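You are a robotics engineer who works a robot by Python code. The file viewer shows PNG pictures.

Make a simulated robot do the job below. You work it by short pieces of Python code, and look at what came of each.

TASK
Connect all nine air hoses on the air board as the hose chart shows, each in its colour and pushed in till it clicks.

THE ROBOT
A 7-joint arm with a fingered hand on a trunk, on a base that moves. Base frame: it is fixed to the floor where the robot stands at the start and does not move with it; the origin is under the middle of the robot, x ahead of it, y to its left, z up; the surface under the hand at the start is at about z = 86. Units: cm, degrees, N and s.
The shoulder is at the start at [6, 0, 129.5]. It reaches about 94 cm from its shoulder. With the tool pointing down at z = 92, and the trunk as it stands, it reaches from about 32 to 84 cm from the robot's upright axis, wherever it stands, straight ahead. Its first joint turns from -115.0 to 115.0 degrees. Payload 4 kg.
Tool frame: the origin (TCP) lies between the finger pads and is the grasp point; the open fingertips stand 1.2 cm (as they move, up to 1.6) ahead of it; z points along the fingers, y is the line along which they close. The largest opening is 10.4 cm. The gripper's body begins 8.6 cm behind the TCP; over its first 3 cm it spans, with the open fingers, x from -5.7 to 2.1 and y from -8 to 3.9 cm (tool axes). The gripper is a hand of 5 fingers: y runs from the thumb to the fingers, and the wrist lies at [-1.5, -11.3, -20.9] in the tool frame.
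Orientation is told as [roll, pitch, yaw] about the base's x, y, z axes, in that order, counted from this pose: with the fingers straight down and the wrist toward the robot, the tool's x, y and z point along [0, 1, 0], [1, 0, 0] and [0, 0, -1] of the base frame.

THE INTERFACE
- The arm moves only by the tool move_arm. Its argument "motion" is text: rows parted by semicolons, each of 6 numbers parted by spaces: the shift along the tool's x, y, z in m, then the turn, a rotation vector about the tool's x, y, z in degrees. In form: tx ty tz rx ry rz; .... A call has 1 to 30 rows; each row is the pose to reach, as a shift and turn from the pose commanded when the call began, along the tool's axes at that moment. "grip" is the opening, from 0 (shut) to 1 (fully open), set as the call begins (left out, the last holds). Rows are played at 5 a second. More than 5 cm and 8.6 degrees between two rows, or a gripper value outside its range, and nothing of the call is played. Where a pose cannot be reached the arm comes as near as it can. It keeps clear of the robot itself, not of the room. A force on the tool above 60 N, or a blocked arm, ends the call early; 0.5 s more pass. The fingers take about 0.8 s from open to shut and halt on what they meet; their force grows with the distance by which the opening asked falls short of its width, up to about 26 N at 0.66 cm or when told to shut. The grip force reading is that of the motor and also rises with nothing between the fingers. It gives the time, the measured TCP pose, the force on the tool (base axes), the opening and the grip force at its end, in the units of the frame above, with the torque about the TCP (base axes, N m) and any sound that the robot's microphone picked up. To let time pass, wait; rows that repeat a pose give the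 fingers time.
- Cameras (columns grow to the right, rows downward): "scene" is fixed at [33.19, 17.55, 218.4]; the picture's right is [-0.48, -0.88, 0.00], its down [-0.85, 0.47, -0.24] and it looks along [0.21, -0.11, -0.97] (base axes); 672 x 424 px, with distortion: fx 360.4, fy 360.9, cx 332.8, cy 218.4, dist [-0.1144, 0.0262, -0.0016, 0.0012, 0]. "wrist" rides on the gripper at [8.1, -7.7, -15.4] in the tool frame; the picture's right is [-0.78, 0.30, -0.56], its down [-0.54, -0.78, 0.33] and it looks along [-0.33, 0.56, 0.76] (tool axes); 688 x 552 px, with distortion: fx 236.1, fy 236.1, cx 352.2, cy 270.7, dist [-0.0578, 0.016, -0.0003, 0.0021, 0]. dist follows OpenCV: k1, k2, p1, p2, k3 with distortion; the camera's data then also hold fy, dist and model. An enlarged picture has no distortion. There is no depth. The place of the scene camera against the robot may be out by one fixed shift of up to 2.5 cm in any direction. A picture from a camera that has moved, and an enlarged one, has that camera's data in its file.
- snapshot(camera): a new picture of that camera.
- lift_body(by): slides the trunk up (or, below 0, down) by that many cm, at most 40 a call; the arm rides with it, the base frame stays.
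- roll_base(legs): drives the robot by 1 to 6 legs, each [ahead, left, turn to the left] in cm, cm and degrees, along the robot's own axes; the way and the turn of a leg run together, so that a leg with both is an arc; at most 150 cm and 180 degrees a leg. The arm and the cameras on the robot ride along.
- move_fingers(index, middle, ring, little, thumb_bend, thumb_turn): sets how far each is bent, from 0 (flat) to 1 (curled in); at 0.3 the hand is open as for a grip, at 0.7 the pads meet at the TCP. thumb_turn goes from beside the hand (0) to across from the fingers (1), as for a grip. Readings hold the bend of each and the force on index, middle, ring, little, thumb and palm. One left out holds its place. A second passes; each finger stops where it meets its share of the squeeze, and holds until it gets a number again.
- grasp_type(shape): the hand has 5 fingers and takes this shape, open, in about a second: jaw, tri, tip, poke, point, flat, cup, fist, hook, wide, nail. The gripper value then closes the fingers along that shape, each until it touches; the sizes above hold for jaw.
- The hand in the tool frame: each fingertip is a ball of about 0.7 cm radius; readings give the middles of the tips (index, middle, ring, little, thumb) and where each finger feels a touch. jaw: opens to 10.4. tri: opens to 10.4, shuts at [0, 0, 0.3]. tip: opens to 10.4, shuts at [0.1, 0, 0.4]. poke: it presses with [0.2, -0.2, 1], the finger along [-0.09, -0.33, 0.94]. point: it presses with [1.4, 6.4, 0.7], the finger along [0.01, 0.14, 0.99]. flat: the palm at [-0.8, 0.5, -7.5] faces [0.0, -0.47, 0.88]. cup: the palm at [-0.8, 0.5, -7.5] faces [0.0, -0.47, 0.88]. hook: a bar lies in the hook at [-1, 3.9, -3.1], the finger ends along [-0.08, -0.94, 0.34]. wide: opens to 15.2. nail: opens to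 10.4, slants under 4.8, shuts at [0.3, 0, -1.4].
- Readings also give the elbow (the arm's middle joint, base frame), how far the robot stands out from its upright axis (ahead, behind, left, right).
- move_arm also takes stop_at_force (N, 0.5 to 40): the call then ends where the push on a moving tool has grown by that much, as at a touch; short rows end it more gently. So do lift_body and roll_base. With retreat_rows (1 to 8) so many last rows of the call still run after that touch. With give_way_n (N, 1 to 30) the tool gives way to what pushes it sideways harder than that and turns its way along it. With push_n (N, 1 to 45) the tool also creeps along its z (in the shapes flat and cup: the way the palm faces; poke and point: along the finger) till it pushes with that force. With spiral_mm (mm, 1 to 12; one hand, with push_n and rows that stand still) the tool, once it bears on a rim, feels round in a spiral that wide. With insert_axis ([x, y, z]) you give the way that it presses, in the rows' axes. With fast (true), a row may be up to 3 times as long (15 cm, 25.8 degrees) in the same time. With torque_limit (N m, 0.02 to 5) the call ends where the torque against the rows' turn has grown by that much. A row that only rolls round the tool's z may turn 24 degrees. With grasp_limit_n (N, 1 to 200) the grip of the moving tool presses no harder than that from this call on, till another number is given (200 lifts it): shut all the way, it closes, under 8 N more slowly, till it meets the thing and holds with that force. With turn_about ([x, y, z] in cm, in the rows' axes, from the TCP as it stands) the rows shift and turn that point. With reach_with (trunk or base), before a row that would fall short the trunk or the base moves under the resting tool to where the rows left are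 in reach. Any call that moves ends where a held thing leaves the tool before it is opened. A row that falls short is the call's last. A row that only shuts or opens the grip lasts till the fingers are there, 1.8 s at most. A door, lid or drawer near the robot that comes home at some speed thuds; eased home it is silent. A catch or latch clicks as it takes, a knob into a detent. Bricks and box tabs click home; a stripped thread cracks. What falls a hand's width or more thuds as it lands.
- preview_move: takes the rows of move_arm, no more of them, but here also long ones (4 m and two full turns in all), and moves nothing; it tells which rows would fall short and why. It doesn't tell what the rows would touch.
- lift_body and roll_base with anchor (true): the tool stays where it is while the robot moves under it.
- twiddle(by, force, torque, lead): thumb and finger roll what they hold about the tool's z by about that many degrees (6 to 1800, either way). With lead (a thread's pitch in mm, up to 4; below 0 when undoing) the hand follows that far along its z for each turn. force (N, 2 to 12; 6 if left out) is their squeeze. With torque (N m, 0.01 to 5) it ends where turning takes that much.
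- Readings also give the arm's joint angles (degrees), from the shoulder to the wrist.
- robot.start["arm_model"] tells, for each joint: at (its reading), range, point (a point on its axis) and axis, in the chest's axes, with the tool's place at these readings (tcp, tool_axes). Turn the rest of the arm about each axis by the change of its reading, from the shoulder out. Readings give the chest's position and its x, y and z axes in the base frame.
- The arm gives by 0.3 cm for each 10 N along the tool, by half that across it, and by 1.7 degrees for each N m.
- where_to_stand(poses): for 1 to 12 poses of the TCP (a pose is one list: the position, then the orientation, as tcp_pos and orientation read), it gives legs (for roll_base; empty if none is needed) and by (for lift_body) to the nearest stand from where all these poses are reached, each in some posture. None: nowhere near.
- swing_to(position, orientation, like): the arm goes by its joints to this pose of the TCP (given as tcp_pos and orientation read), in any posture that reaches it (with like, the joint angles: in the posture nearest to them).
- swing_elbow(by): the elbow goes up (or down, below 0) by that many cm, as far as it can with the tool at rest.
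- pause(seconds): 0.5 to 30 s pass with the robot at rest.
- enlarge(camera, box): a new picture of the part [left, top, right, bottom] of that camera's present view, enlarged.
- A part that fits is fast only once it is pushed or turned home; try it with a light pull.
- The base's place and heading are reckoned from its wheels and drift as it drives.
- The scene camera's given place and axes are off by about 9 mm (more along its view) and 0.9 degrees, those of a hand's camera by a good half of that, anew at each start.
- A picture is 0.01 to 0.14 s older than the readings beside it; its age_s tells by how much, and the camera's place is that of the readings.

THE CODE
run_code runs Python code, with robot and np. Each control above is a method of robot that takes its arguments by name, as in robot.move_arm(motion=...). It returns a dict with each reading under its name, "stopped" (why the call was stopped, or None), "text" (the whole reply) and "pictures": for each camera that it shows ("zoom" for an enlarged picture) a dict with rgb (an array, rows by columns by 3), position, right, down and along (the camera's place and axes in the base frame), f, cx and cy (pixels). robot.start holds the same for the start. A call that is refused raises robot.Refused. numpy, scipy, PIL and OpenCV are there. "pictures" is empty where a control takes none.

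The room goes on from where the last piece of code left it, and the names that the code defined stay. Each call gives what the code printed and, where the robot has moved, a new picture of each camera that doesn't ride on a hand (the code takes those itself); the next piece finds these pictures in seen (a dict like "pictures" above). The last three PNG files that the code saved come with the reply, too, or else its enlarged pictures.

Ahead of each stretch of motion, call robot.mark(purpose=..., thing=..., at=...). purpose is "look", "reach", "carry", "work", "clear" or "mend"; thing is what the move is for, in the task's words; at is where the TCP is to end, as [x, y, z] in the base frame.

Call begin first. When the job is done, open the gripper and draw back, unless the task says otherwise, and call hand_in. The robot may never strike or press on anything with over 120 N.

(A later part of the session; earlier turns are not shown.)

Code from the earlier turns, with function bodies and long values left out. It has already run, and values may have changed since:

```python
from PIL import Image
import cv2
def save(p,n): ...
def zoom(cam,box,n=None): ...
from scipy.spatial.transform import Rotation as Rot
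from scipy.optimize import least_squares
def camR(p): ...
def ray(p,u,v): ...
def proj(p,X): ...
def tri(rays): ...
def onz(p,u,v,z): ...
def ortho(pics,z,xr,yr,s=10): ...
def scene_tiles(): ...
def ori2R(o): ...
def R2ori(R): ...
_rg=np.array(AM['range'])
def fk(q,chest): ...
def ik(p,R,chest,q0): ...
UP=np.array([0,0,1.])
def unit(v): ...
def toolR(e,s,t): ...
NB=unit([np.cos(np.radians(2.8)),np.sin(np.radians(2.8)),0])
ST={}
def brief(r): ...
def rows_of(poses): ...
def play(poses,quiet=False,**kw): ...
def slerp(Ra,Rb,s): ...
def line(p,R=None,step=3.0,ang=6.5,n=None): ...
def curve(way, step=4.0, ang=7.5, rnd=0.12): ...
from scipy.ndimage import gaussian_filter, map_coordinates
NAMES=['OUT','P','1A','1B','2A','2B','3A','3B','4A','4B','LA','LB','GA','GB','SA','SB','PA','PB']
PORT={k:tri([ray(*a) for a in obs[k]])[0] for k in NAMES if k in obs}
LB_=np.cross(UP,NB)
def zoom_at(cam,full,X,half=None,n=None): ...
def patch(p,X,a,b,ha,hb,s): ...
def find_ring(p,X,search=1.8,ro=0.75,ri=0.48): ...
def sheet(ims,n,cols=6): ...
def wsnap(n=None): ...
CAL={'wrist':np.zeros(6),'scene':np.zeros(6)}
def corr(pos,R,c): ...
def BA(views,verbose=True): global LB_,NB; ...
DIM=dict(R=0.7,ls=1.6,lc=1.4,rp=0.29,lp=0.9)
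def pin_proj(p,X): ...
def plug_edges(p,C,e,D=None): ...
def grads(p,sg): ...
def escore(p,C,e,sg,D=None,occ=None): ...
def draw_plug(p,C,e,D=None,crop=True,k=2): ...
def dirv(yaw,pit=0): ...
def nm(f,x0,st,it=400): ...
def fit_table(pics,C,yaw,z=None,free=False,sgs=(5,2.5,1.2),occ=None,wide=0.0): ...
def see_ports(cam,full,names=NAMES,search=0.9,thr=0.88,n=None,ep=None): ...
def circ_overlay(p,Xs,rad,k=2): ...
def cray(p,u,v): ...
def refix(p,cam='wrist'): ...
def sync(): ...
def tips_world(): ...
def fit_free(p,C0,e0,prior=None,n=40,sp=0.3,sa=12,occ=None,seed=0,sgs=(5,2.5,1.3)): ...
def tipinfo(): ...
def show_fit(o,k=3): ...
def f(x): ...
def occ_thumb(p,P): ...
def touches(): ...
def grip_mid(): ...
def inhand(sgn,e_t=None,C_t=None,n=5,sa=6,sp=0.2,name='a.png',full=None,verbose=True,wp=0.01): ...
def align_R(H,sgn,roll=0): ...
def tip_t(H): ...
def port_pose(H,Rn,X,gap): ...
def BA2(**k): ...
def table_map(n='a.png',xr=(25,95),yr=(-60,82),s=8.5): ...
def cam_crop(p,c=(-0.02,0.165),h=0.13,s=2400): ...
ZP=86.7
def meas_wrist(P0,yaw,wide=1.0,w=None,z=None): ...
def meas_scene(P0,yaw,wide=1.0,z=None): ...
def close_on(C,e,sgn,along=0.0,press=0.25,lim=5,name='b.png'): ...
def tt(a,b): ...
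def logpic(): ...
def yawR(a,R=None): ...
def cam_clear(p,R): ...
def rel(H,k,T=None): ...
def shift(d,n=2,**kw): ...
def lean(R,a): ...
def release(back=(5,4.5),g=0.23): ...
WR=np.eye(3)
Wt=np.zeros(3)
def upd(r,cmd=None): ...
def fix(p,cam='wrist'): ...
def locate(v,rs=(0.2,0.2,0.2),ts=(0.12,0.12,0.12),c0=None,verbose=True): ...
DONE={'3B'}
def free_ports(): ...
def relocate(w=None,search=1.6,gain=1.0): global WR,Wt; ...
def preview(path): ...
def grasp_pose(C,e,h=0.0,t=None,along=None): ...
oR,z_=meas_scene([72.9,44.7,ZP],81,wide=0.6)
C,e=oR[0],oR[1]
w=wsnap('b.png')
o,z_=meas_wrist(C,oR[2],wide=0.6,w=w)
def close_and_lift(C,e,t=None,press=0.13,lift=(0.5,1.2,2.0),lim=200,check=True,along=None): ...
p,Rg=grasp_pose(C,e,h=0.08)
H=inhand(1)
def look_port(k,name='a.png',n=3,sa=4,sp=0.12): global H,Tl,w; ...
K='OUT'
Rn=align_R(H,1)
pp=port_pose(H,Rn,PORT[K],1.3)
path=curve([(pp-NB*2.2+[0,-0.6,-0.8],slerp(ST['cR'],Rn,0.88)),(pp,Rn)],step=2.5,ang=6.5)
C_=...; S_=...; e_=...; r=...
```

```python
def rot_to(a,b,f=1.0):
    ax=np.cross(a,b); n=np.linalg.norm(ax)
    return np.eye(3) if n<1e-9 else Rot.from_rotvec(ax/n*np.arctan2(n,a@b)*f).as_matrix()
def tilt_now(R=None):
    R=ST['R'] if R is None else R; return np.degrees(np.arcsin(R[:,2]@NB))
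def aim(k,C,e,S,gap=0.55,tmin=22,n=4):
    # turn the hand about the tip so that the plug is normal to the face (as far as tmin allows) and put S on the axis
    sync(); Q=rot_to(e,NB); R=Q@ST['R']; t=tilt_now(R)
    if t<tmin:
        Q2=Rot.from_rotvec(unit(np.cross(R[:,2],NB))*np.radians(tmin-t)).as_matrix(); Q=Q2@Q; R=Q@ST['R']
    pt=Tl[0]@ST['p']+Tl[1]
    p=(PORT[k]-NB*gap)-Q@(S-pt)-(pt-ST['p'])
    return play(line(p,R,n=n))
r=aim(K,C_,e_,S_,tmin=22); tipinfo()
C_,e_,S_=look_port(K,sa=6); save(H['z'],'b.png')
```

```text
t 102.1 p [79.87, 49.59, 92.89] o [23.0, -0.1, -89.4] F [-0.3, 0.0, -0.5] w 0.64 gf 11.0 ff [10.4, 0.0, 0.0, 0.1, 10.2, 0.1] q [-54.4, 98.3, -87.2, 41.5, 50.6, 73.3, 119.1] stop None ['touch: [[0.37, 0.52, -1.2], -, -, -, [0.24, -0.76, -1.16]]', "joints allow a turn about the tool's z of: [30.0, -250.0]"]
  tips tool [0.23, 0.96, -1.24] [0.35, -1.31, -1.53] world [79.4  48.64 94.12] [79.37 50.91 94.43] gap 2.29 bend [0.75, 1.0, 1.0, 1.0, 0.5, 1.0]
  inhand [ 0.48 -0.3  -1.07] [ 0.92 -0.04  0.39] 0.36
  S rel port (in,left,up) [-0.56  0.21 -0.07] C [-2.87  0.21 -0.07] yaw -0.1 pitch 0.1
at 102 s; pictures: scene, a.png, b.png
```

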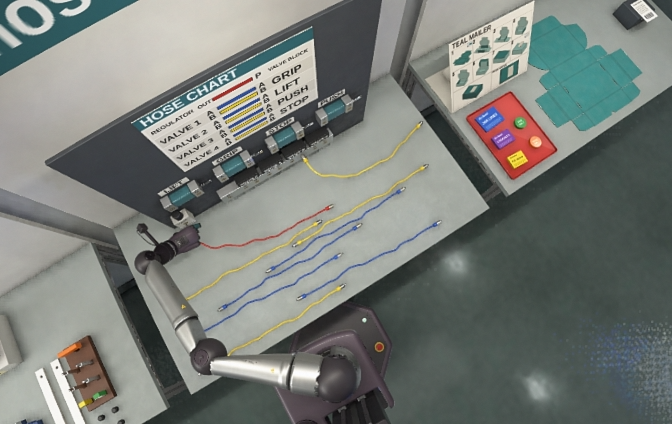

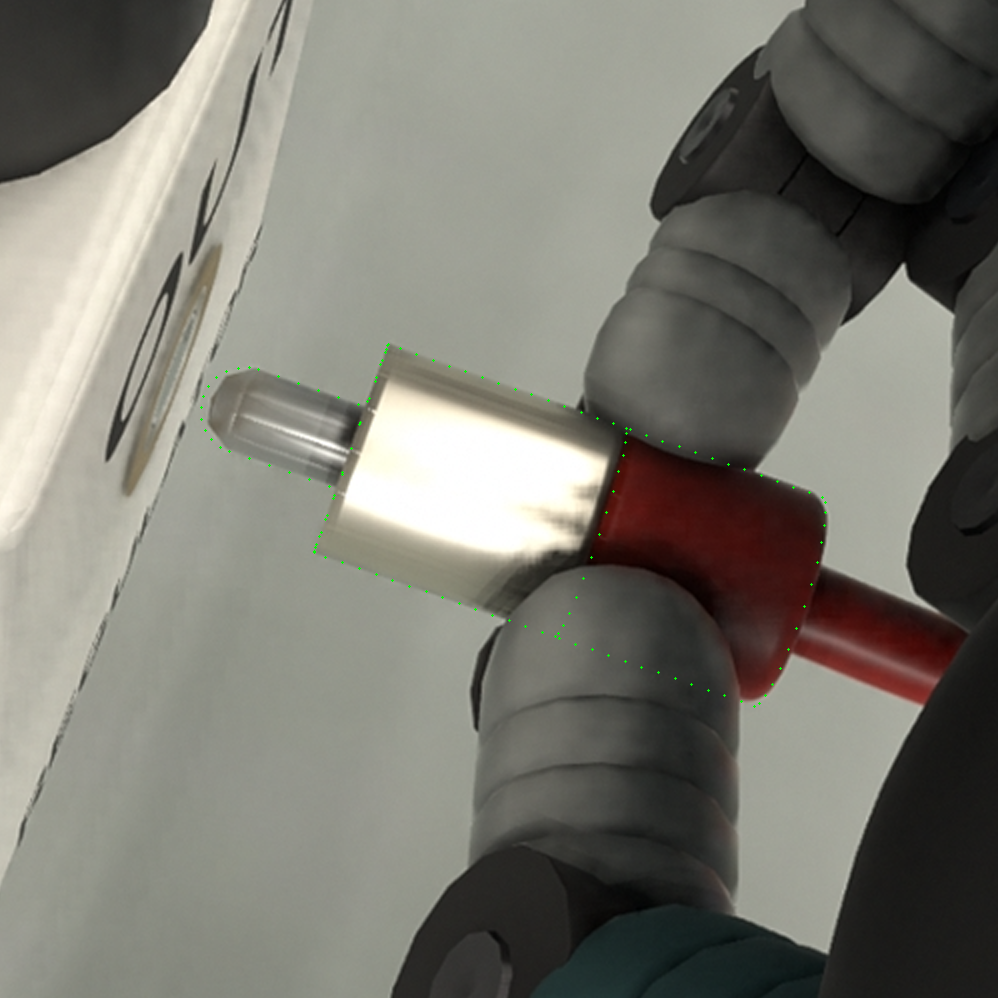

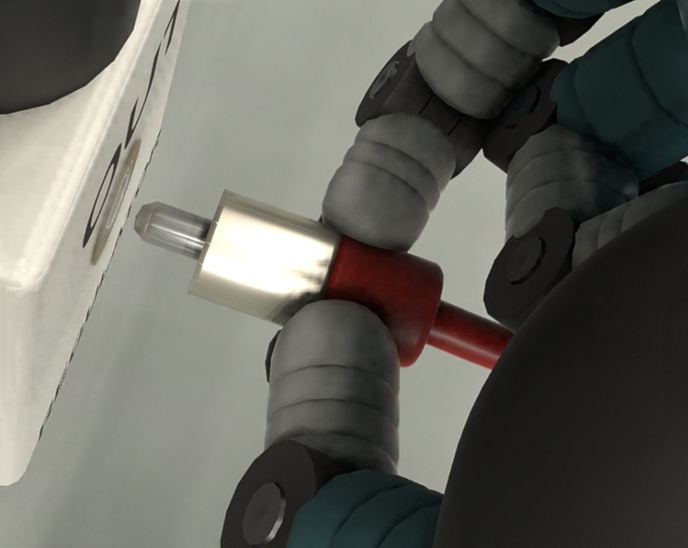

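```python
rs_=robot.snapshot(camera='wrist'); print([k for k in rs_.keys()]); print(rs_['text'])
wq=rs_['pictures']['wrist']; Rt=ori2R(ST['r']['orientation']); pt=np.array(ST['r']['tcp_pos'])
print(np.round(Rt.T@(wq['position']-pt),3).tolist(),np.round(Rt.T@camR(wq),4).tolist())
print(w['position'],wq['position'])
def find_ring2(p,X,search=0.5):
    # image-space match of the projected annulus; works at grazing angles
    d=np.linalg.norm(X-p['position']); pxcm=p['f']/d; m=int(search*pxcm)+2
    ph=np.linspace(0,2*np.pi,60,endpoint=False); circ=lambda r: pin_proj(p,X+r*(np.cos(ph)[:,None]*LB_+np.sin(ph)[:,None]*UP))
    O=circ(1.05); x0,y0=np.floor(O.min(0)-4).astype(int); x1,y1=np.ceil(O.max(0)+4).astype(int)
    T=np.zeros(((y1-y0)*4,(x1-x0)*4),np.uint8)
    for r_,val in((0.85,255),(0.555,0)): cv2.fillPoly(T,[np.round(((circ(r_)-[x0,y0]+.5)*4-.5)*16).astype(np.int32)],val,shift=4)
    T=cv2.GaussianBlur(cv2.resize(T,None,fx=.25,fy=.25,interpolation=cv2.INTER_AREA).astype(np.float32)/255,(0,0),1.0)
    f=p['rgb'].astype(np.float32); br=np.clip((f[...,0]-f[...,2])/(f.sum(2)+60),-0.02,0.25); pad=400
    br=cv2.copyMakeBorder(br,pad,pad,pad,pad,cv2.BORDER_CONSTANT,value=0.02)
    sub=br[y0-m+pad:y1+m+pad,x0-m+pad:x1+m+pad]
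    if sub.shape[0]!=T.shape[0]+2*m or sub.shape[1]!=T.shape[1]+2*m: return X,0,np.zeros((150,150,3),np.uint8)
    c=cv2.matchTemplate(sub,T,cv2.TM_CCOEFF_NORMED); i,j=np.unravel_index(c.argmax(),c.shape); sc=c[i,j]; di=dj=0
    if 0<i<c.shape[0]-1 and 0<j<c.shape[1]-1:
        di=0.5*(c[i-1,j]-c[i+1,j])/(c[i-1,j]-2*c[i,j]+c[i+1,j]); dj=0.5*(c[i,j-1]-c[i,j+1])/(c[i,j-1]-2*c[i,j]+c[i,j+1])
    else: sc=0
    sh=np.array([j+dj-m,i+di-m]); uv=pin_proj(p,X[None])[0]+sh; o,dd=ray(p,*uv)
    vis=p['rgb'].copy()
    for q in circ(0.85)[::2]+sh: cv2.circle(vis,tuple(np.round(q).astype(int)),1,(255,0,0),-1)
    hh=int(1.3*pxcm); vis=cv2.getRectSubPix(vis,(2*hh,2*hh),tuple(float(a) for a in uv))
    return o+dd*d,sc,cv2.resize(vis,(170,170))
def see_ports(cam,full,names=NAMES,search=0.5,thr=0.8,n=None,ep=None):
    out={};ims=[];h,w=full['rgb'].shape[:2];zs=[];ff=fix(full,cam)
    for k in names:
        X=PORT[k]; c=(X-ff['position'])@camR(ff)
        if c[2]<0.5*np.linalg.norm(c) or (X-ff['position'])@NB<0.06*np.linalg.norm(c): continue
        u,v=proj(ff,X)
        if not(8<u<w-8 and 8<v<h-8): continue
        z=None
        for zz in zs:
            q=proj(zz,np.array([X+a*LB_+b*UP for a in(-1.5,1.5) for b in(-1.5,1.5)]))
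            if (q>0).all() and (q[:,0]<zz['rgb'].shape[1]).all() and (q[:,1]<zz['rgb'].shape[0]).all(): z=zz;break
        if z is None: z=fix(zoom_at(cam,ff,X),cam); zs.append(z)
        Xf,sc,vis=find_ring2(z,X,search)
        cv2.putText(vis,'%s %.2f'%(k,sc),(3,14),0,0.5,(255,255,0),1); ims.append(vis)
        if sc>thr: out[k]=camR(ff).T@unit(Xf-ff['position'])
    if n: sheet(ims,n,9)
    return dict(cam=cam,pos=np.array(full['position'],float),R=camR(full),obs=out,ep=0)
v=see_ports('wrist',w,names=['OUT','P','1A','LA'],n='b.png'); Tl=locate(v); C_,e_,S_=rel(H,K,Tl)
```

```text
['stopped', 'text', 'taken', 'pictures']
taken
[8.04, -7.846, -15.429] [[-0.7754, -0.5362, -0.3339], [0.2978, -0.7765, 0.5554], [-0.557, 0.3312, 0.7617]]
[ 81.16  57.48 110.22] [ 81.16  57.48 110.22]
  locate ['OUT'] [ 0.01 -0.   -0.01  0.06 -0.1   0.05] res 0.06
  S rel port (in,left,up) [-0.5   0.11 -0.02] C [-2.81  0.11 -0.02] yaw -0.1 pitch 0.1
at 102 s; pictures: b.png
```

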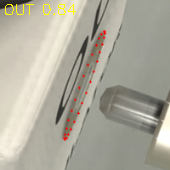

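```python
PC=np.array([8.08,-7.74,-15.41]); RC=Rt.T@camR(wq); PCS=[Rt.T@(wq['position']-pt)]; RCS=[RC]
def wsnap(n=None):
    global PC,RC
    w=robot.snapshot(camera='wrist')['pictures']['wrist']
    if n: save(w,n)
    r=ST['r']; Rt=ori2R(r['orientation']); a=Rt.T@(w['position']-np.array(r['tcp_pos']))
    if np.linalg.norm(a-PC)<0.35 and np.linalg.norm(a-PCS[-1])>1e-6:
        PCS.append(a); RCS.append(Rt.T@camR(w))
        PC=(np.sum(PCS,0)+4*np.array([8.1,-7.7,-15.4]))/(len(PCS)+4); RC=Rot.from_matrix(np.array(RCS)).mean().as_matrix()
    R=Rot.from_matrix(camR(w)@RC.T).as_matrix(); ST['R']=WR@R; ST['p']=WR@(w['position']-R@PC)+Wt
    return w
def enter(k,S,depth=0.15,f=5.0):
    sync(); d=PORT[k]+NB*depth-S; a=d@NB; lat=d-NB*a; n=int(max(3,np.ceil(a/0.18)))
    return play([(ST['cp']+lat+NB*a*(i-1)/(n-1)*1.0+NB*a*0.1*(i==1),ST['cR']) for i in range(1,n+1)],stop_at_force=f)
robot.mark(purpose='work',thing='red hose plug into regulator OUT',at=(ST['p']+NB*1.3).tolist())
r=enter(K,S_); tipinfo()
C_,e_,S_=look_port(K); save(H['z'],'b.png')
```

```text
t 103.6 p [80.29, 49.57, 92.74] o [22.8, 0.0, -89.2] F [-4.4, 0.5, -0.6] w 0.64 gf 25.9 ff [17.2, 0.1, 0.0, 0.1, 17.3, 0.0] q [-52.9, 98.3, -87.3, 39.1, 50.3, 73.8, 119.7] stop None ['touch: [[0.09, 0.43, -1.07], -, -, -, [0.45, -0.8, -1.0]]', "joints allow a turn about the tool's z of: [30.0, -140.0]"]
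  tips tool [0.47, 0.86, -1.29] [0.35, -1.31, -1.53] world [80.03 48.72 94.11] [79.79 50.89 94.29] gap 2.19 bend [0.75, 1.0, 1.0, 1.0, 0.5, 1.0]
  inhand [ 0.57 -0.23 -1.1 ] [ 0.93 -0.01  0.38] 0.289
  S rel port (in,left,up) [ 0.1   0.07 -0.09] C [-2.22  0.14 -0.11] yaw -1.7 pitch 0.6
at 104 s; pictures: scene, a.png, b.png
```

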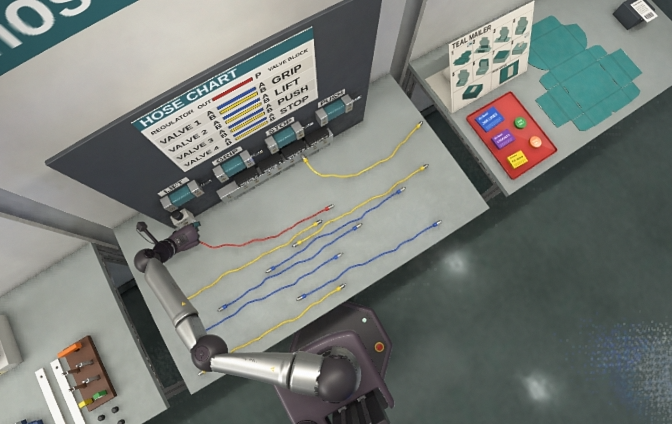

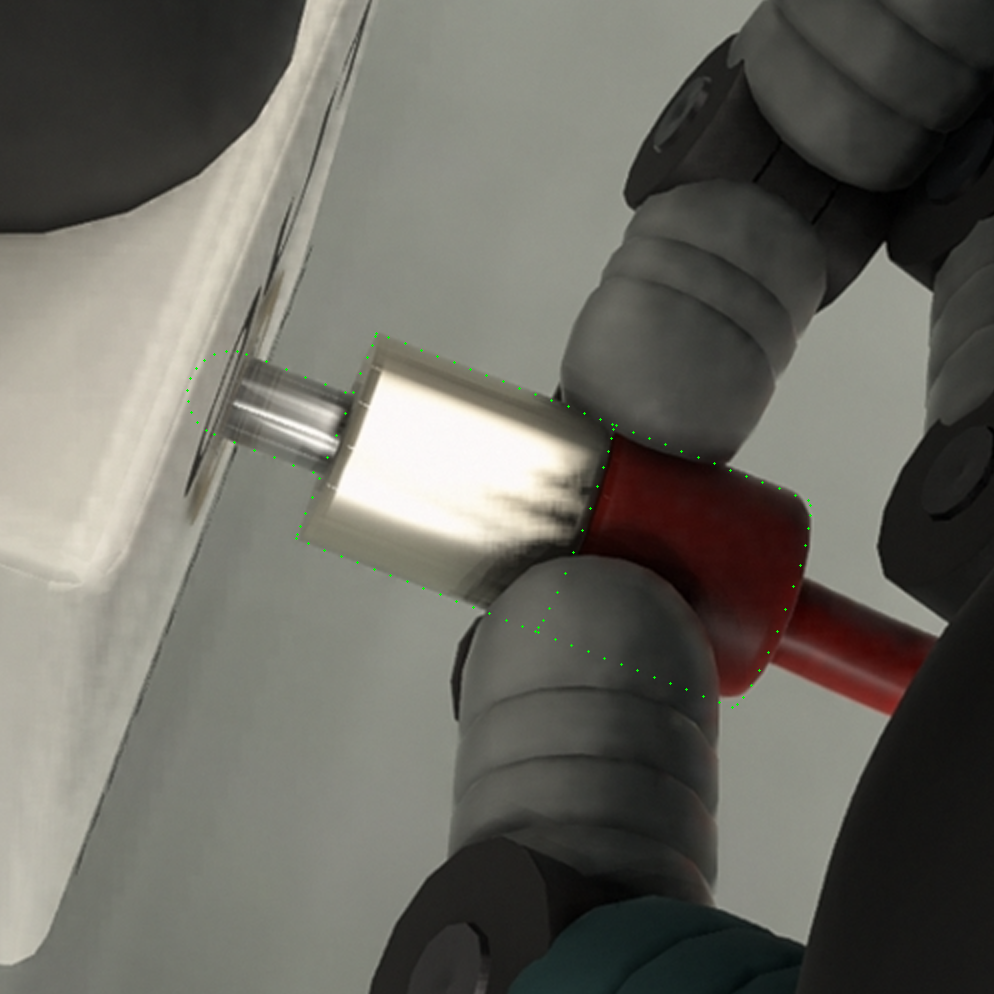

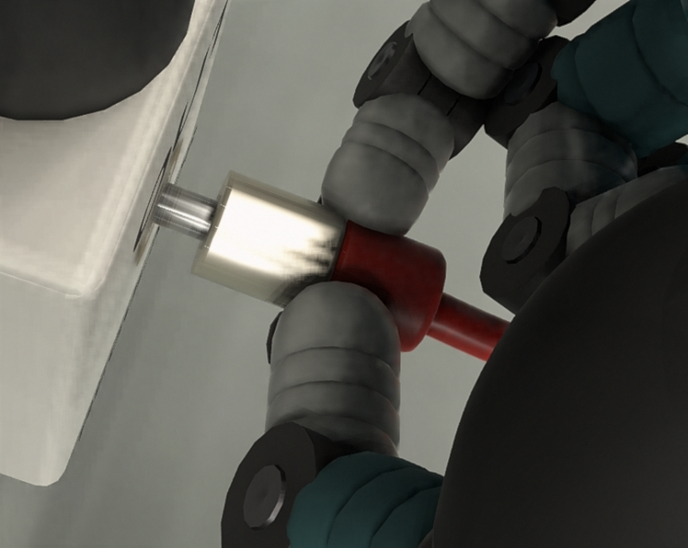

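```python
def push_home(d=1.1,f=14.0,lat=np.zeros(3)):
    p0=ST['cp'].copy(); R=ST['cR']; n=int(np.ceil(d/0.16))
    r=play([(p0+NB*d*i/n+lat*min(1,i/2),R) for i in range(1,n+1)],stop_at_force=f); return r
r=push_home(); tipinfo()
w=wsnap(); zoom_at('wrist',fix(w),PORT[K]-NB*1.5,n='b.png');
```

```text
t 105.5 p [81.23, 49.6, 92.91] o [23.0, 0.0, -89.2] F [-12.3, 1.1, 0.6] w 0.54 gf 25.7 ff [24.2, 0.0, 0.0, 0.0, 24.1, 0.0] q [-50.5, 98.3, -87.5, 35.2, 49.8, 75.0, 121.0] stop None ['touch: [[0.25, 0.54, -1.13], -, -, -, [0.35, -0.84, -0.98]]', "joints allow a turn about the tool's z of: [20.0, -140.0]"]
  tips tool [0.29, 0.86, -1.35] [0.14, -1.31, -1.49] world [80.77 48.75 94.27] [80.55 50.91 94.34] gap 2.18 bend [0.75, 1.0, 1.0, 1.0, 0.5, 1.0]
at 105 s; pictures: scene, b.png
```

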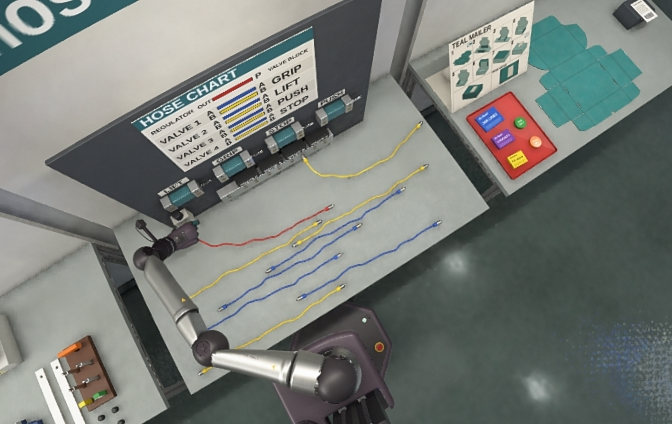

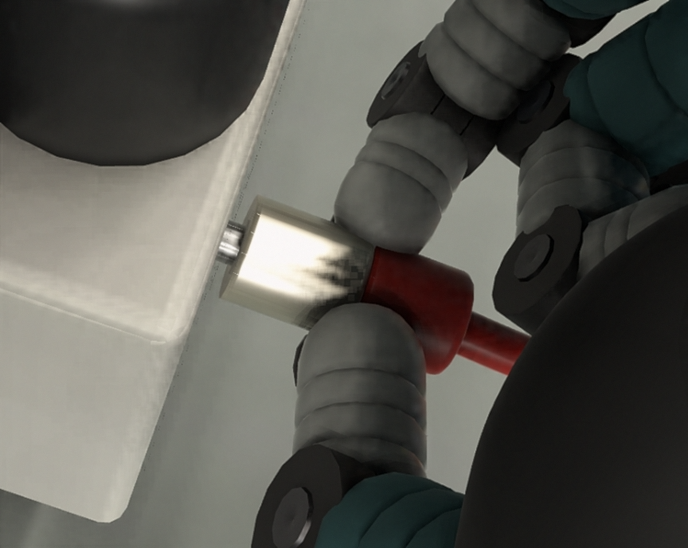

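```python
r=push_home(0.5,10.0)
w=wsnap(); zoom_at('wrist',fix(w),PORT[K]-NB*1.5,n='b.png')
def pull_check():
    F=-np.array(ST['r']['contact_force'])@NB; d=0.2+0.045*max(F,0)
    p0=ST['cp'].copy(); R=ST['cR']
    return play([(p0-NB*d*a,R) for a in (0.4,0.75,1,1)])
if 'snap' in r['text']:
    r=pull_check(); w=wsnap(); zoom_at('wrist',fix(w),PORT[K]-NB*1.5,n='c.png')
```

```text
t 106.8 p [81.63, 49.68, 92.85] o [22.8, 0.1, -89.4] F [-15.7, -0.4, 1.4] w 0.59 gf 26.4 ff [26.2, 0.1, 0.0, 0.1, 24.9, 0.0] q [-49.2, 98.2, -87.6, 33.0, 49.5, 75.6, 121.7] stop None ['touch: [[0.21, 0.55, -1.08], -, -, -, [0.09, -0.73, -1.13]]', "joints allow a turn about the tool's z of: [10.0, -140.0]", 'heard: snap']
t 107.8 p [81.5, 49.59, 92.9] o [23.1, 0.1, -89.0] F [5.5, 3.6, 2.3] w 0.58 gf 26.3 ff [33.5, 0.1, 0.0, 0.0, 26.7, 0.1] q [-50.7, 98.0, -87.3, 35.6, 49.5, 74.5, 120.8] stop None ['touch: [[0.15, 0.55, -1.01], -, -, -, [0.21, -0.77, -1.11]]', "joints allow a turn about the tool's z of: [20.0, -140.0]"]
at 108 s; pictures: scene, b.png, c.png
```

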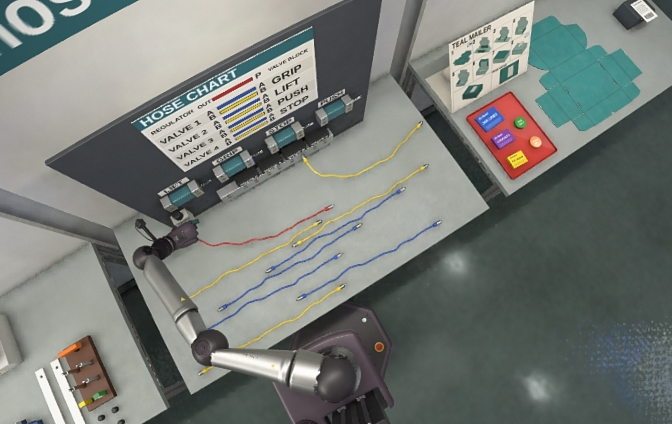

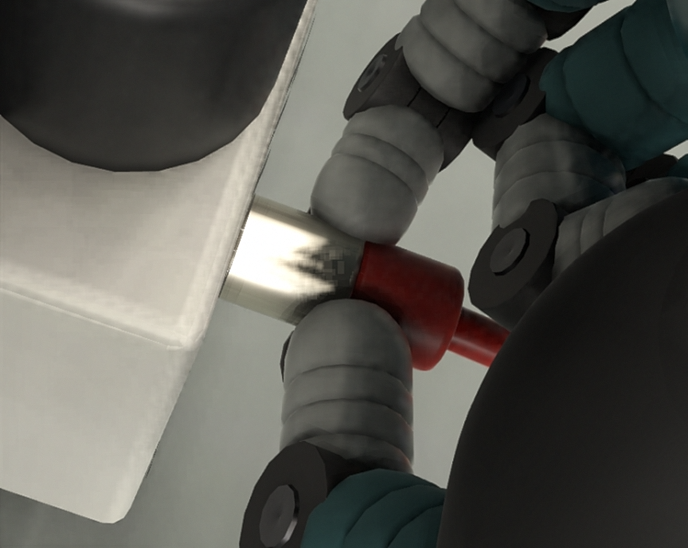

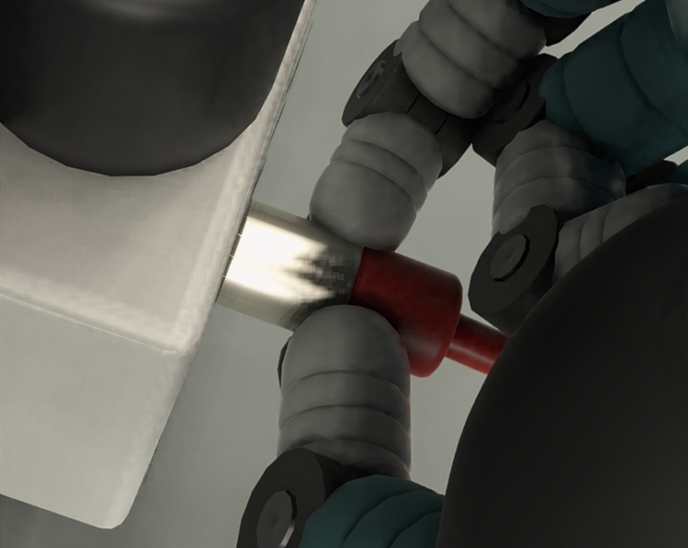

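```python
DONE.add('OUT')
def pull_check():
    F=-np.array(ST['r']['contact_force'])@NB; d=0.17+0.041*max(F,0)
    p0=ST['cp'].copy(); R=ST['cR']
    return play([(p0-NB*d*a,R) for a in (0.4,0.75,1,1)])
robot.mark(purpose='clear',thing='red hose plug in regulator OUT',at=(ST['p']-NB*5+UP*4.5).tolist())
r=release()
scf=table_map()
```

```text
t 111.5 p [76.27, 49.22, 97.26] o [22.9, 0.0, -89.5] F [0.2, -0.1, -0.2] w 2.45 gf 0.1 ff [0.0, 0.0, 0.1, 0.0, 0.0, 0.0] q [-63.2, 93.4, -85.6, 56.2, 48.7, 71.6, 113.1] stop None ["joints allow a turn about the tool's z of: [70.0, -360.0]"]
at 112 s; pictures: scene, a.png
```

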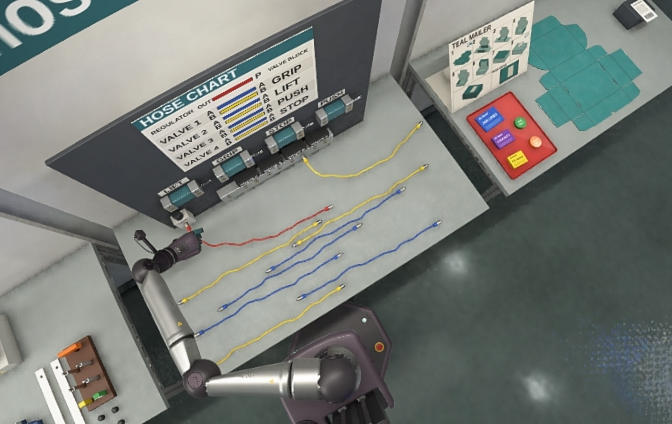

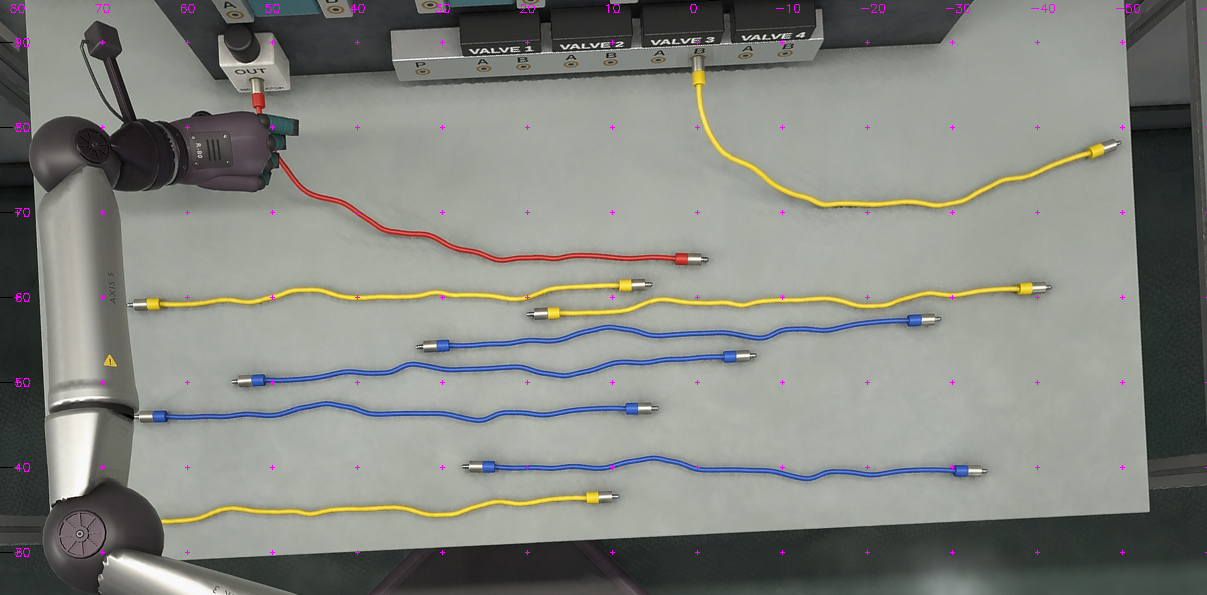

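```python
o,z_=meas_scene([64.5,1.1,ZP],-92,wide=0.8); print(o); C,e=o[0],o[1]; Image.fromarray(draw_plug(z_,*o[:2],k=4)).save('a.png')
def chest(): return WR@np.array(ST['r']['chest position'])+Wt
def ikpath(poses,q0,ch=None,wq=0.0):
    ch=chest() if ch is None else ch; q=np.array(q0,float); out=[]
    for p,R in poses:
        def f(x):
            a,b,_=fk(x,ch); return np.r_[a-p,Rot.from_matrix(b@R.T).as_rotvec()*30,0.003*(x-q),wq*x[2]]
        s=least_squares(f,np.clip(q,_rg[:,0]+.1,_rg[:,1]-.1),bounds=(_rg[:,0],_rg[:,1]),max_nfev=30); q=s.x; out.append((q.copy(),np.linalg.norm(s.fun[:6])))
    return out
TP=22
p,Rg=grasp_pose(C,e,h=0.1,t=TP); sync()
path=curve([(np.array([68,38,99.]),slerp(ST['cR'],Rg,0.2)),(p+[0,4,6],slerp(ST['cR'],Rg,0.95)),(p+[0,0,2.5],Rg),(p,Rg)])
preview(path)
for q,er in ikpath(path,ST['r']['joint angles'])[::3]: print(np.round(q),round(er,2))
pP=PORT['P']-NB*4-[0,0,1.3]; RP=toolR(NB,1,31)
for q0 in ([0,70,0,70,100,-60,-100],[0,70,0,70,-100,60,100],[0,70,-40,70,0,80,150]):
    q,er=ik(p,Rg,chest(),np.array(q0,float)); print('pick',np.round(q),round(er,2))
    ps=[(p+(pP-p)*s,slerp(Rg,RP,s)) for s in np.linspace(0,1,12)]
    print('   P',[ (np.round(q_),round(e_,2)) for q_,e_ in ikpath(ps,q)[-1:]])
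```

```text
(array([64.49,  1.23, 86.7 ]), array([-0.02, -1.  ,  0.  ]), np.float64(-91.08587167885993), np.float64(0.43522761370784036))
17 ['every row is in reach']
[-63.  93. -85.  58.  49.  72. 113.] 0.0
[-69.  92. -85.  77.  49.  73. 113.] 0.0
[-60.  93. -85.  79.  50.  79. 121.] 0.0
[-46.  95. -84.  74.  51.  85. 130.] 0.0
[-27.  97. -83.  64.  53.  93. 142.] 0.0
[-11. 102. -81.  48.  56.  96. 153.] 0.0
pick [ 14.  82.   1.  47. 154. -87.   4.] 0.0
   P [(array([-19.,  64.,  -1.,  77., 111., -47., -11.]), np.float64(0.0))]
pick [  2.  85. -31.  47.   5.  84. 172.] 0.01
   P [(array([-39.,  70., -34.,  77., -28.,  32., 149.]), np.float64(0.0))]
pick [  2.  85. -31.  47.   5.  84. 172.] 0.0
   P [(array([-39.,  70., -34.,  77., -28.,  32., 149.]), np.float64(0.0))]
at 112 s; pictures: scene, a.png
```

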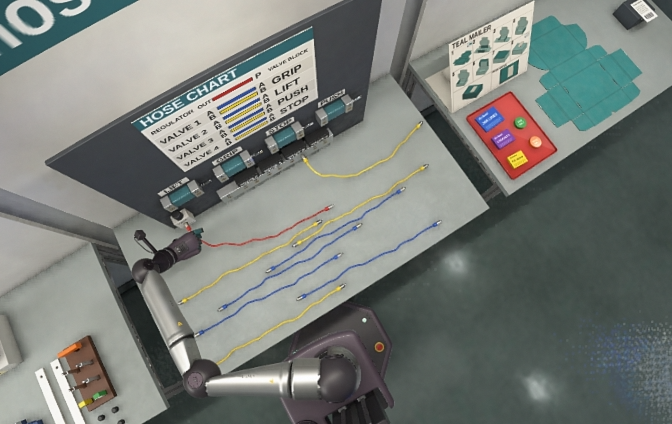

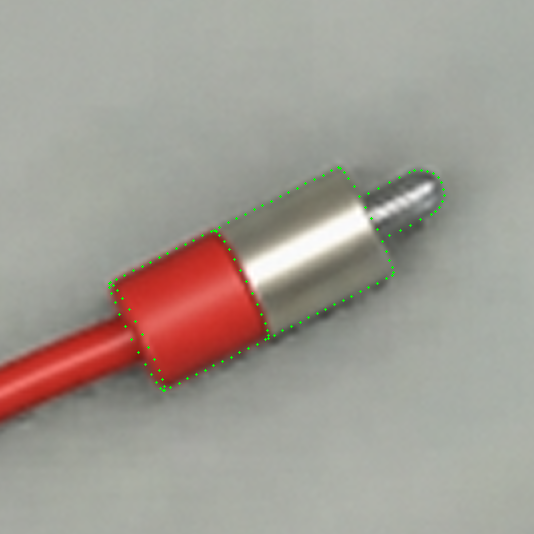

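```python
def clear(path):
    Rc=RC@Rot.from_rotvec(np.radians(CAL['wrist'][:3])).as_matrix()
    Kc=np.array([PC+Rc@[a,b,c] for a in(-1.3,1.3) for b in(-1.3,1.3) for c in(0.1,-2.6)]); face=PORT['3B']@NB
    Hh=np.array([[2.4,-4,-12],[2.4,3,-8],[1.2,5.8,-4],[-5.8,4,-6],[-5.8,-4,-12],[1.2,-5.5,-4],[1.0,4.5,-1.2],[1,-4.7,-1.5]])
    a=min(face-((p+Kc@R.T)@NB).max() for p,R in path); b=min(face-(p+R@[-1.5,-11.3,-20.9])@NB-6 for p,R in path); c=min(face-((p+Hh@R.T)@NB).max() for p,R in path)
    print('  clearance to face plane: camera %.1f wrist %.1f hand %.1f'%(a,b,c)); return min(a,b,c)
clear(path)
robot.mark(purpose='reach',thing='red hose plug (right end)',at=p.tolist())
r=play(path); tipinfo(); print(r['elbow'])
w=wsnap('b.png'); z=fix(zoom_at('wrist',fix(w),C,n='c.png')); print(fit_table([z],C,o[2],z=ZP,wide=0.4))
```

```text
clearance to face plane: camera 3.4 wrist 2.7 hand 6.6
t 115.9 p [64.63, 1.42, 85.5] o [21.7, 0.1, 179.3] F [0.6, -0.7, 0.8] w 2.45 gf 0.0 ff [0.0, 0.0, 0.4, 0.0, 0.0, 0.0] q [-10.8, 103.0, -81.1, 47.7, 56.8, 95.0, 153.0] stop None ['touch: [-, -, [-3.75, 2.71, -3.45], -, -]', "joints allow a turn about the tool's z of: [20.0, -210.0]"]
  tips tool [0.32, 1.86, -1.36] [0.2, -1.99, -1.49] world [62.54  1.67 86.88] [66.39  1.78 86.96] gap 3.85 bend [0.71, 0.93, 0.95, 0.96, 0.5, 1.0]
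[49.5, 31.31, 113.68]
(array([64.54,  1.31, 86.7 ]), array([-0.03, -1.  ,  0.  ]), np.float64(-91.57178539121068), np.float64(0.3911532158654018))
at 116 s; pictures: scene, b.png, c.png
```

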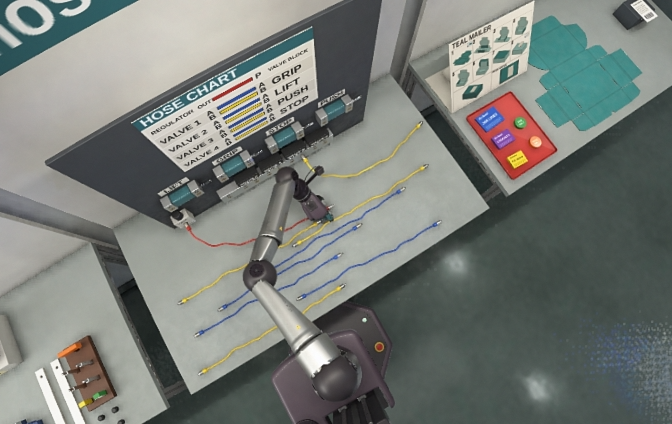

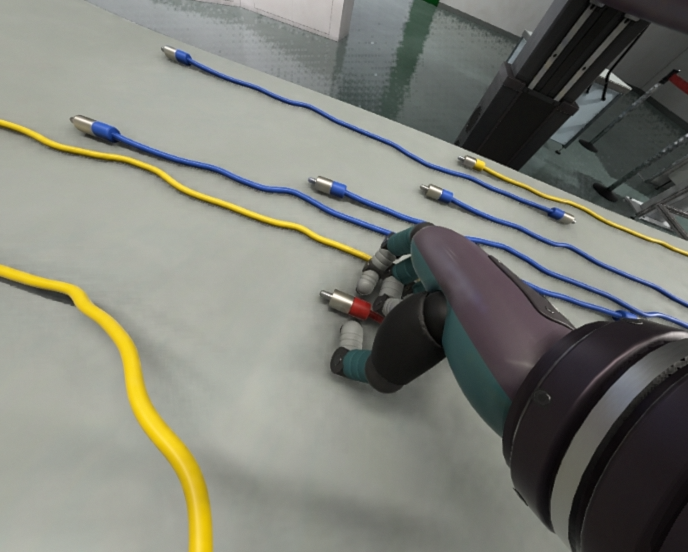

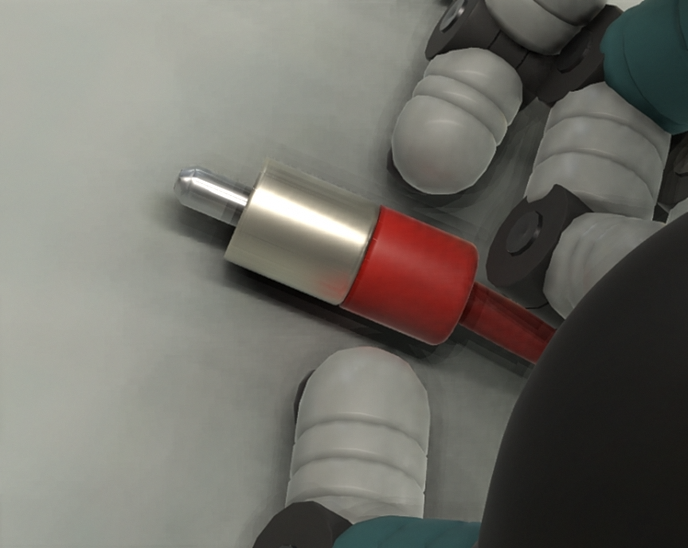

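```python
r=close_and_lift(C,e,t=TP)
def e_nom(t): return np.array([np.cos(np.radians(t)),0,np.sin(np.radians(t))])
H=inhand(1,e_nom(TP))
def pre_pose(k,t,gap,H,drop=True,roll=0):
    R=toolR(NB,1,t)
    if roll: R=Rot.from_rotvec(NB*np.radians(roll)).as_matrix()@R
    S=H['C']+H['e']*(DIM['ls']+DIM['lp']-DIM['rp']); return PORT[k]-NB*gap-R@S,R
K='P'; pp,Rn=pre_pose(K,31,1.6,H); sync()
path=curve([(np.array([68,9,90.5]),slerp(ST['cR'],Rn,0.25)),(pp-NB*3+[0,-2,-0.3],slerp(ST['cR'],Rn,0.9)),(pp,Rn)],step=3,ang=6.5)
ok=preview(path); clear(path)
```

```text
seen [64.54  1.31 86.7 ] -91.6 0.39 expected [64.49  1.23 86.7 ] -91.1
t 117.8 p [64.85, 1.4, 85.52] o [21.7, 0.2, 179.3] F [-0.3, -0.4, 1.1] w 0.87 gf 2.4 ff [3.3, 0.0, 0.1, 0.0, 3.0, 0.0] q [-10.6, 103.0, -81.1, 47.1, 56.7, 95.1, 153.4] stop None ['mean force: [-0.08, -0.29, 0.6]', 'touch: [[0.32, 0.56, -1.29], -, -, -, [0.29, -0.85, -1.28]]', "joints allow a turn about the tool's z of: [20.0, -210.0]"]
  tips tool [0.32, 1.04, -1.28] [0.28, -1.46, -1.54] world [63.58  1.61 86.82] [66.08  1.71 87.06] gap 2.51 bend [0.74, 0.98, 0.99, 1.0, 0.5, 1.0]
t 118.9 p [64.78, 1.54, 87.26] o [21.7, 0.2, 179.3] F [0.7, 0.0, 0.3] w 0.67 gf 12.6 ff [9.5, 0.0, 0.0, 0.0, 9.8, 0.1] q [-11.6, 101.2, -81.3, 49.5, 55.7, 95.7, 151.7] stop None ['touch: [[0.29, 0.46, -1.18], -, -, -, [0.2, -0.82, -1.32]]', "joints allow a turn about the tool's z of: [20.0, -200.0]"]
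  tips tool [0.3, 0.98, -1.21] [0.2, -1.34, -1.53] world [63.57  1.74 88.49] [65.89  1.92 88.76] gap 2.34 bend [0.75, 1.0, 1.0, 1.0, 0.5, 1.0]
  C [64.64  1.37 88.61] yaw -89.7 pitch -1.4 score 0.323 tool [ 0.63 -0.2  -1.05] [ 0.92 -0.02  0.39]
  C [64.64  1.37 88.61] yaw -89.7 pitch -1.4 score 0.323 tool [ 0.63 -0.2  -1.05] [ 0.92 -0.02  0.39]
  mid [ 0.25 -0.18 -1.31]
17 ['every row is in reach']
  clearance to face plane: camera 3.3 wrist 2.7 hand 3.7
at 119 s; pictures: scene, c.png, a.png
```

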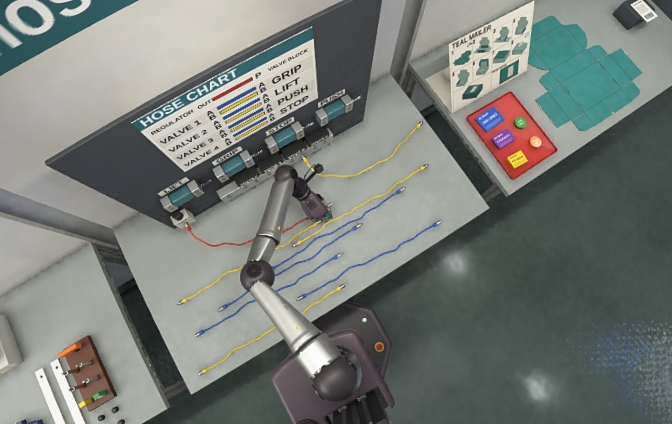

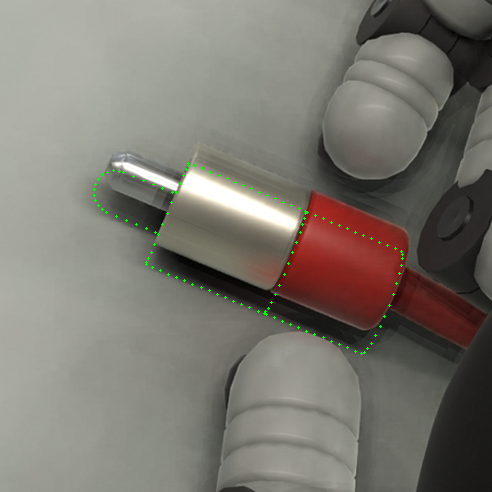

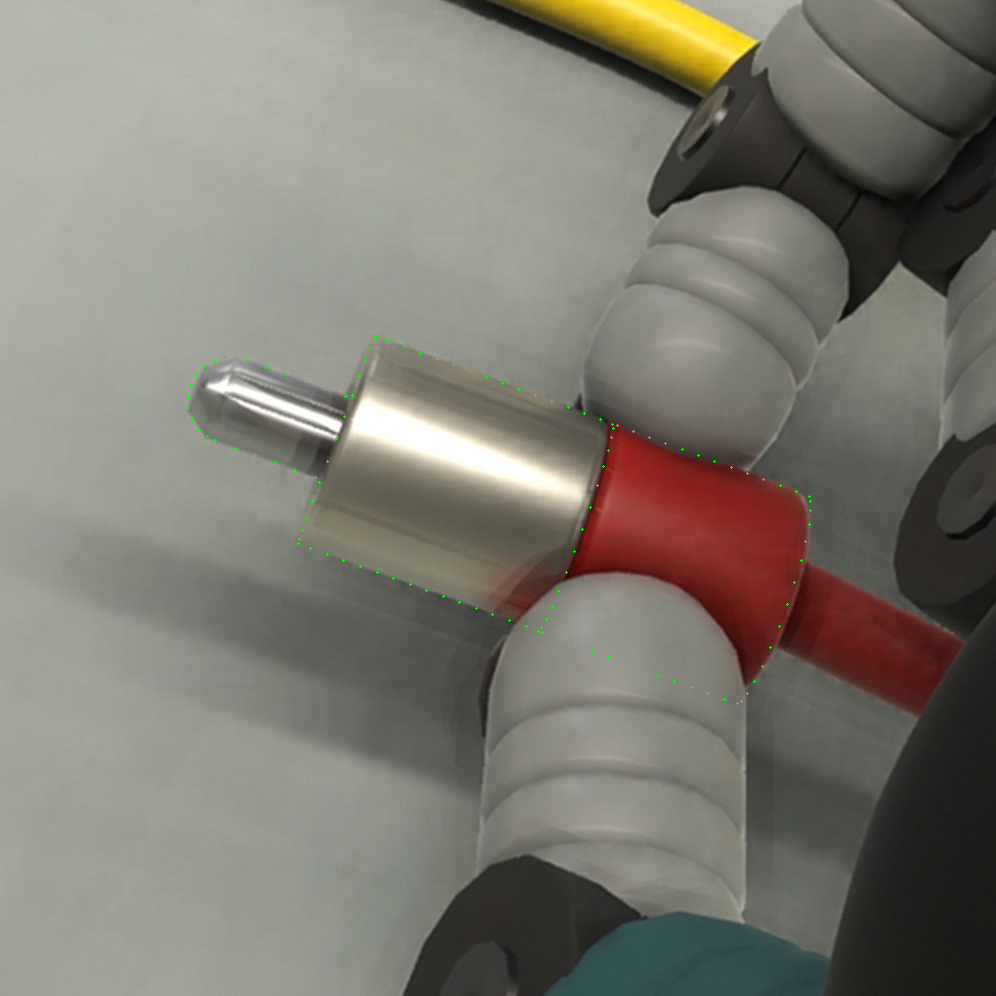

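```python
def satmap(p):
    if 'gsat' not in p:
        f=p['rgb'].astype(np.float32); s=(f.max(2)-f.min(2))/(f.max(2)+12); p['gsat']=cv2.GaussianBlur(np.clip((s-0.3)/0.25,0,1),(0,0),1.2)
    return p['gsat']
_escore0=escore
def escore(p,C,e,sg,D=None,occ=None):
    D_=D or DIM; c=p['position']-C; b=unit(np.cross(e,c)); s=np.linspace(-1.05,-0.3,4)[:,None]*e
    P=np.vstack([C+s+b*k*D_['R'] for k in(0.82,-0.82,0.4,-0.4,1.2,-1.2)]); W=np.repeat([1,1,.5,.5,-1,-1],4)
    if occ is not None: W=W*occ(p,P)
    uv=pin_proj(p,P); v=map_coordinates(satmap(p),[uv[:,1],uv[:,0]],order=1)
    return _escore0(p,C,e,sg,D,occ)+0.12*(v*W).sum()/12
robot.mark(purpose='carry',thing='red hose to valve block P',at=(pp+NB*2.3).tolist())
r=play(path); tipinfo()
C_,e_,S_=look_port(K,sa=9,n=5); save(w,'b.png')
```

```text
t 122.8 p [80.05, 30.92, 92.52] o [30.8, -0.2, -87.7] F [-0.2, -1.1, 0.1] w 0.67 gf 12.0 ff [9.6, 0.0, 0.1, 0.1, 9.5, 0.0] q [-56.1, 98.4, -80.8, 75.5, 60.6, 42.8, 95.8] stop None ['touch: [[0.28, 0.49, -1.24], -, -, -, [0.3, -0.76, -1.35]]', "joints allow a turn about the tool's z of: [110.0, -340.0]"]
  tips tool [0.29, 0.94, -1.26] [0.2, -1.34, -1.53] world [79.47 29.98 93.75] [79.17 32.25 93.93] gap 2.3 bend [0.75, 1.0, 1.0, 1.0, 0.5, 1.0]
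  locate ['P', '1A', '1B', '2A'] [ 0.02 -0.01 -0.08 -0.06 -0.14  0.05] res 0.22
  inhand [ 0.67 -0.25 -1.09] [0.9  0.01 0.43] 0.473
  S rel port (in,left,up) [-1.39 -0.15  0.  ] C [-3.69 -0.1  -0.21] yaw -1.1 pitch 5.3
at 123 s; pictures: scene, a.png, b.png
```

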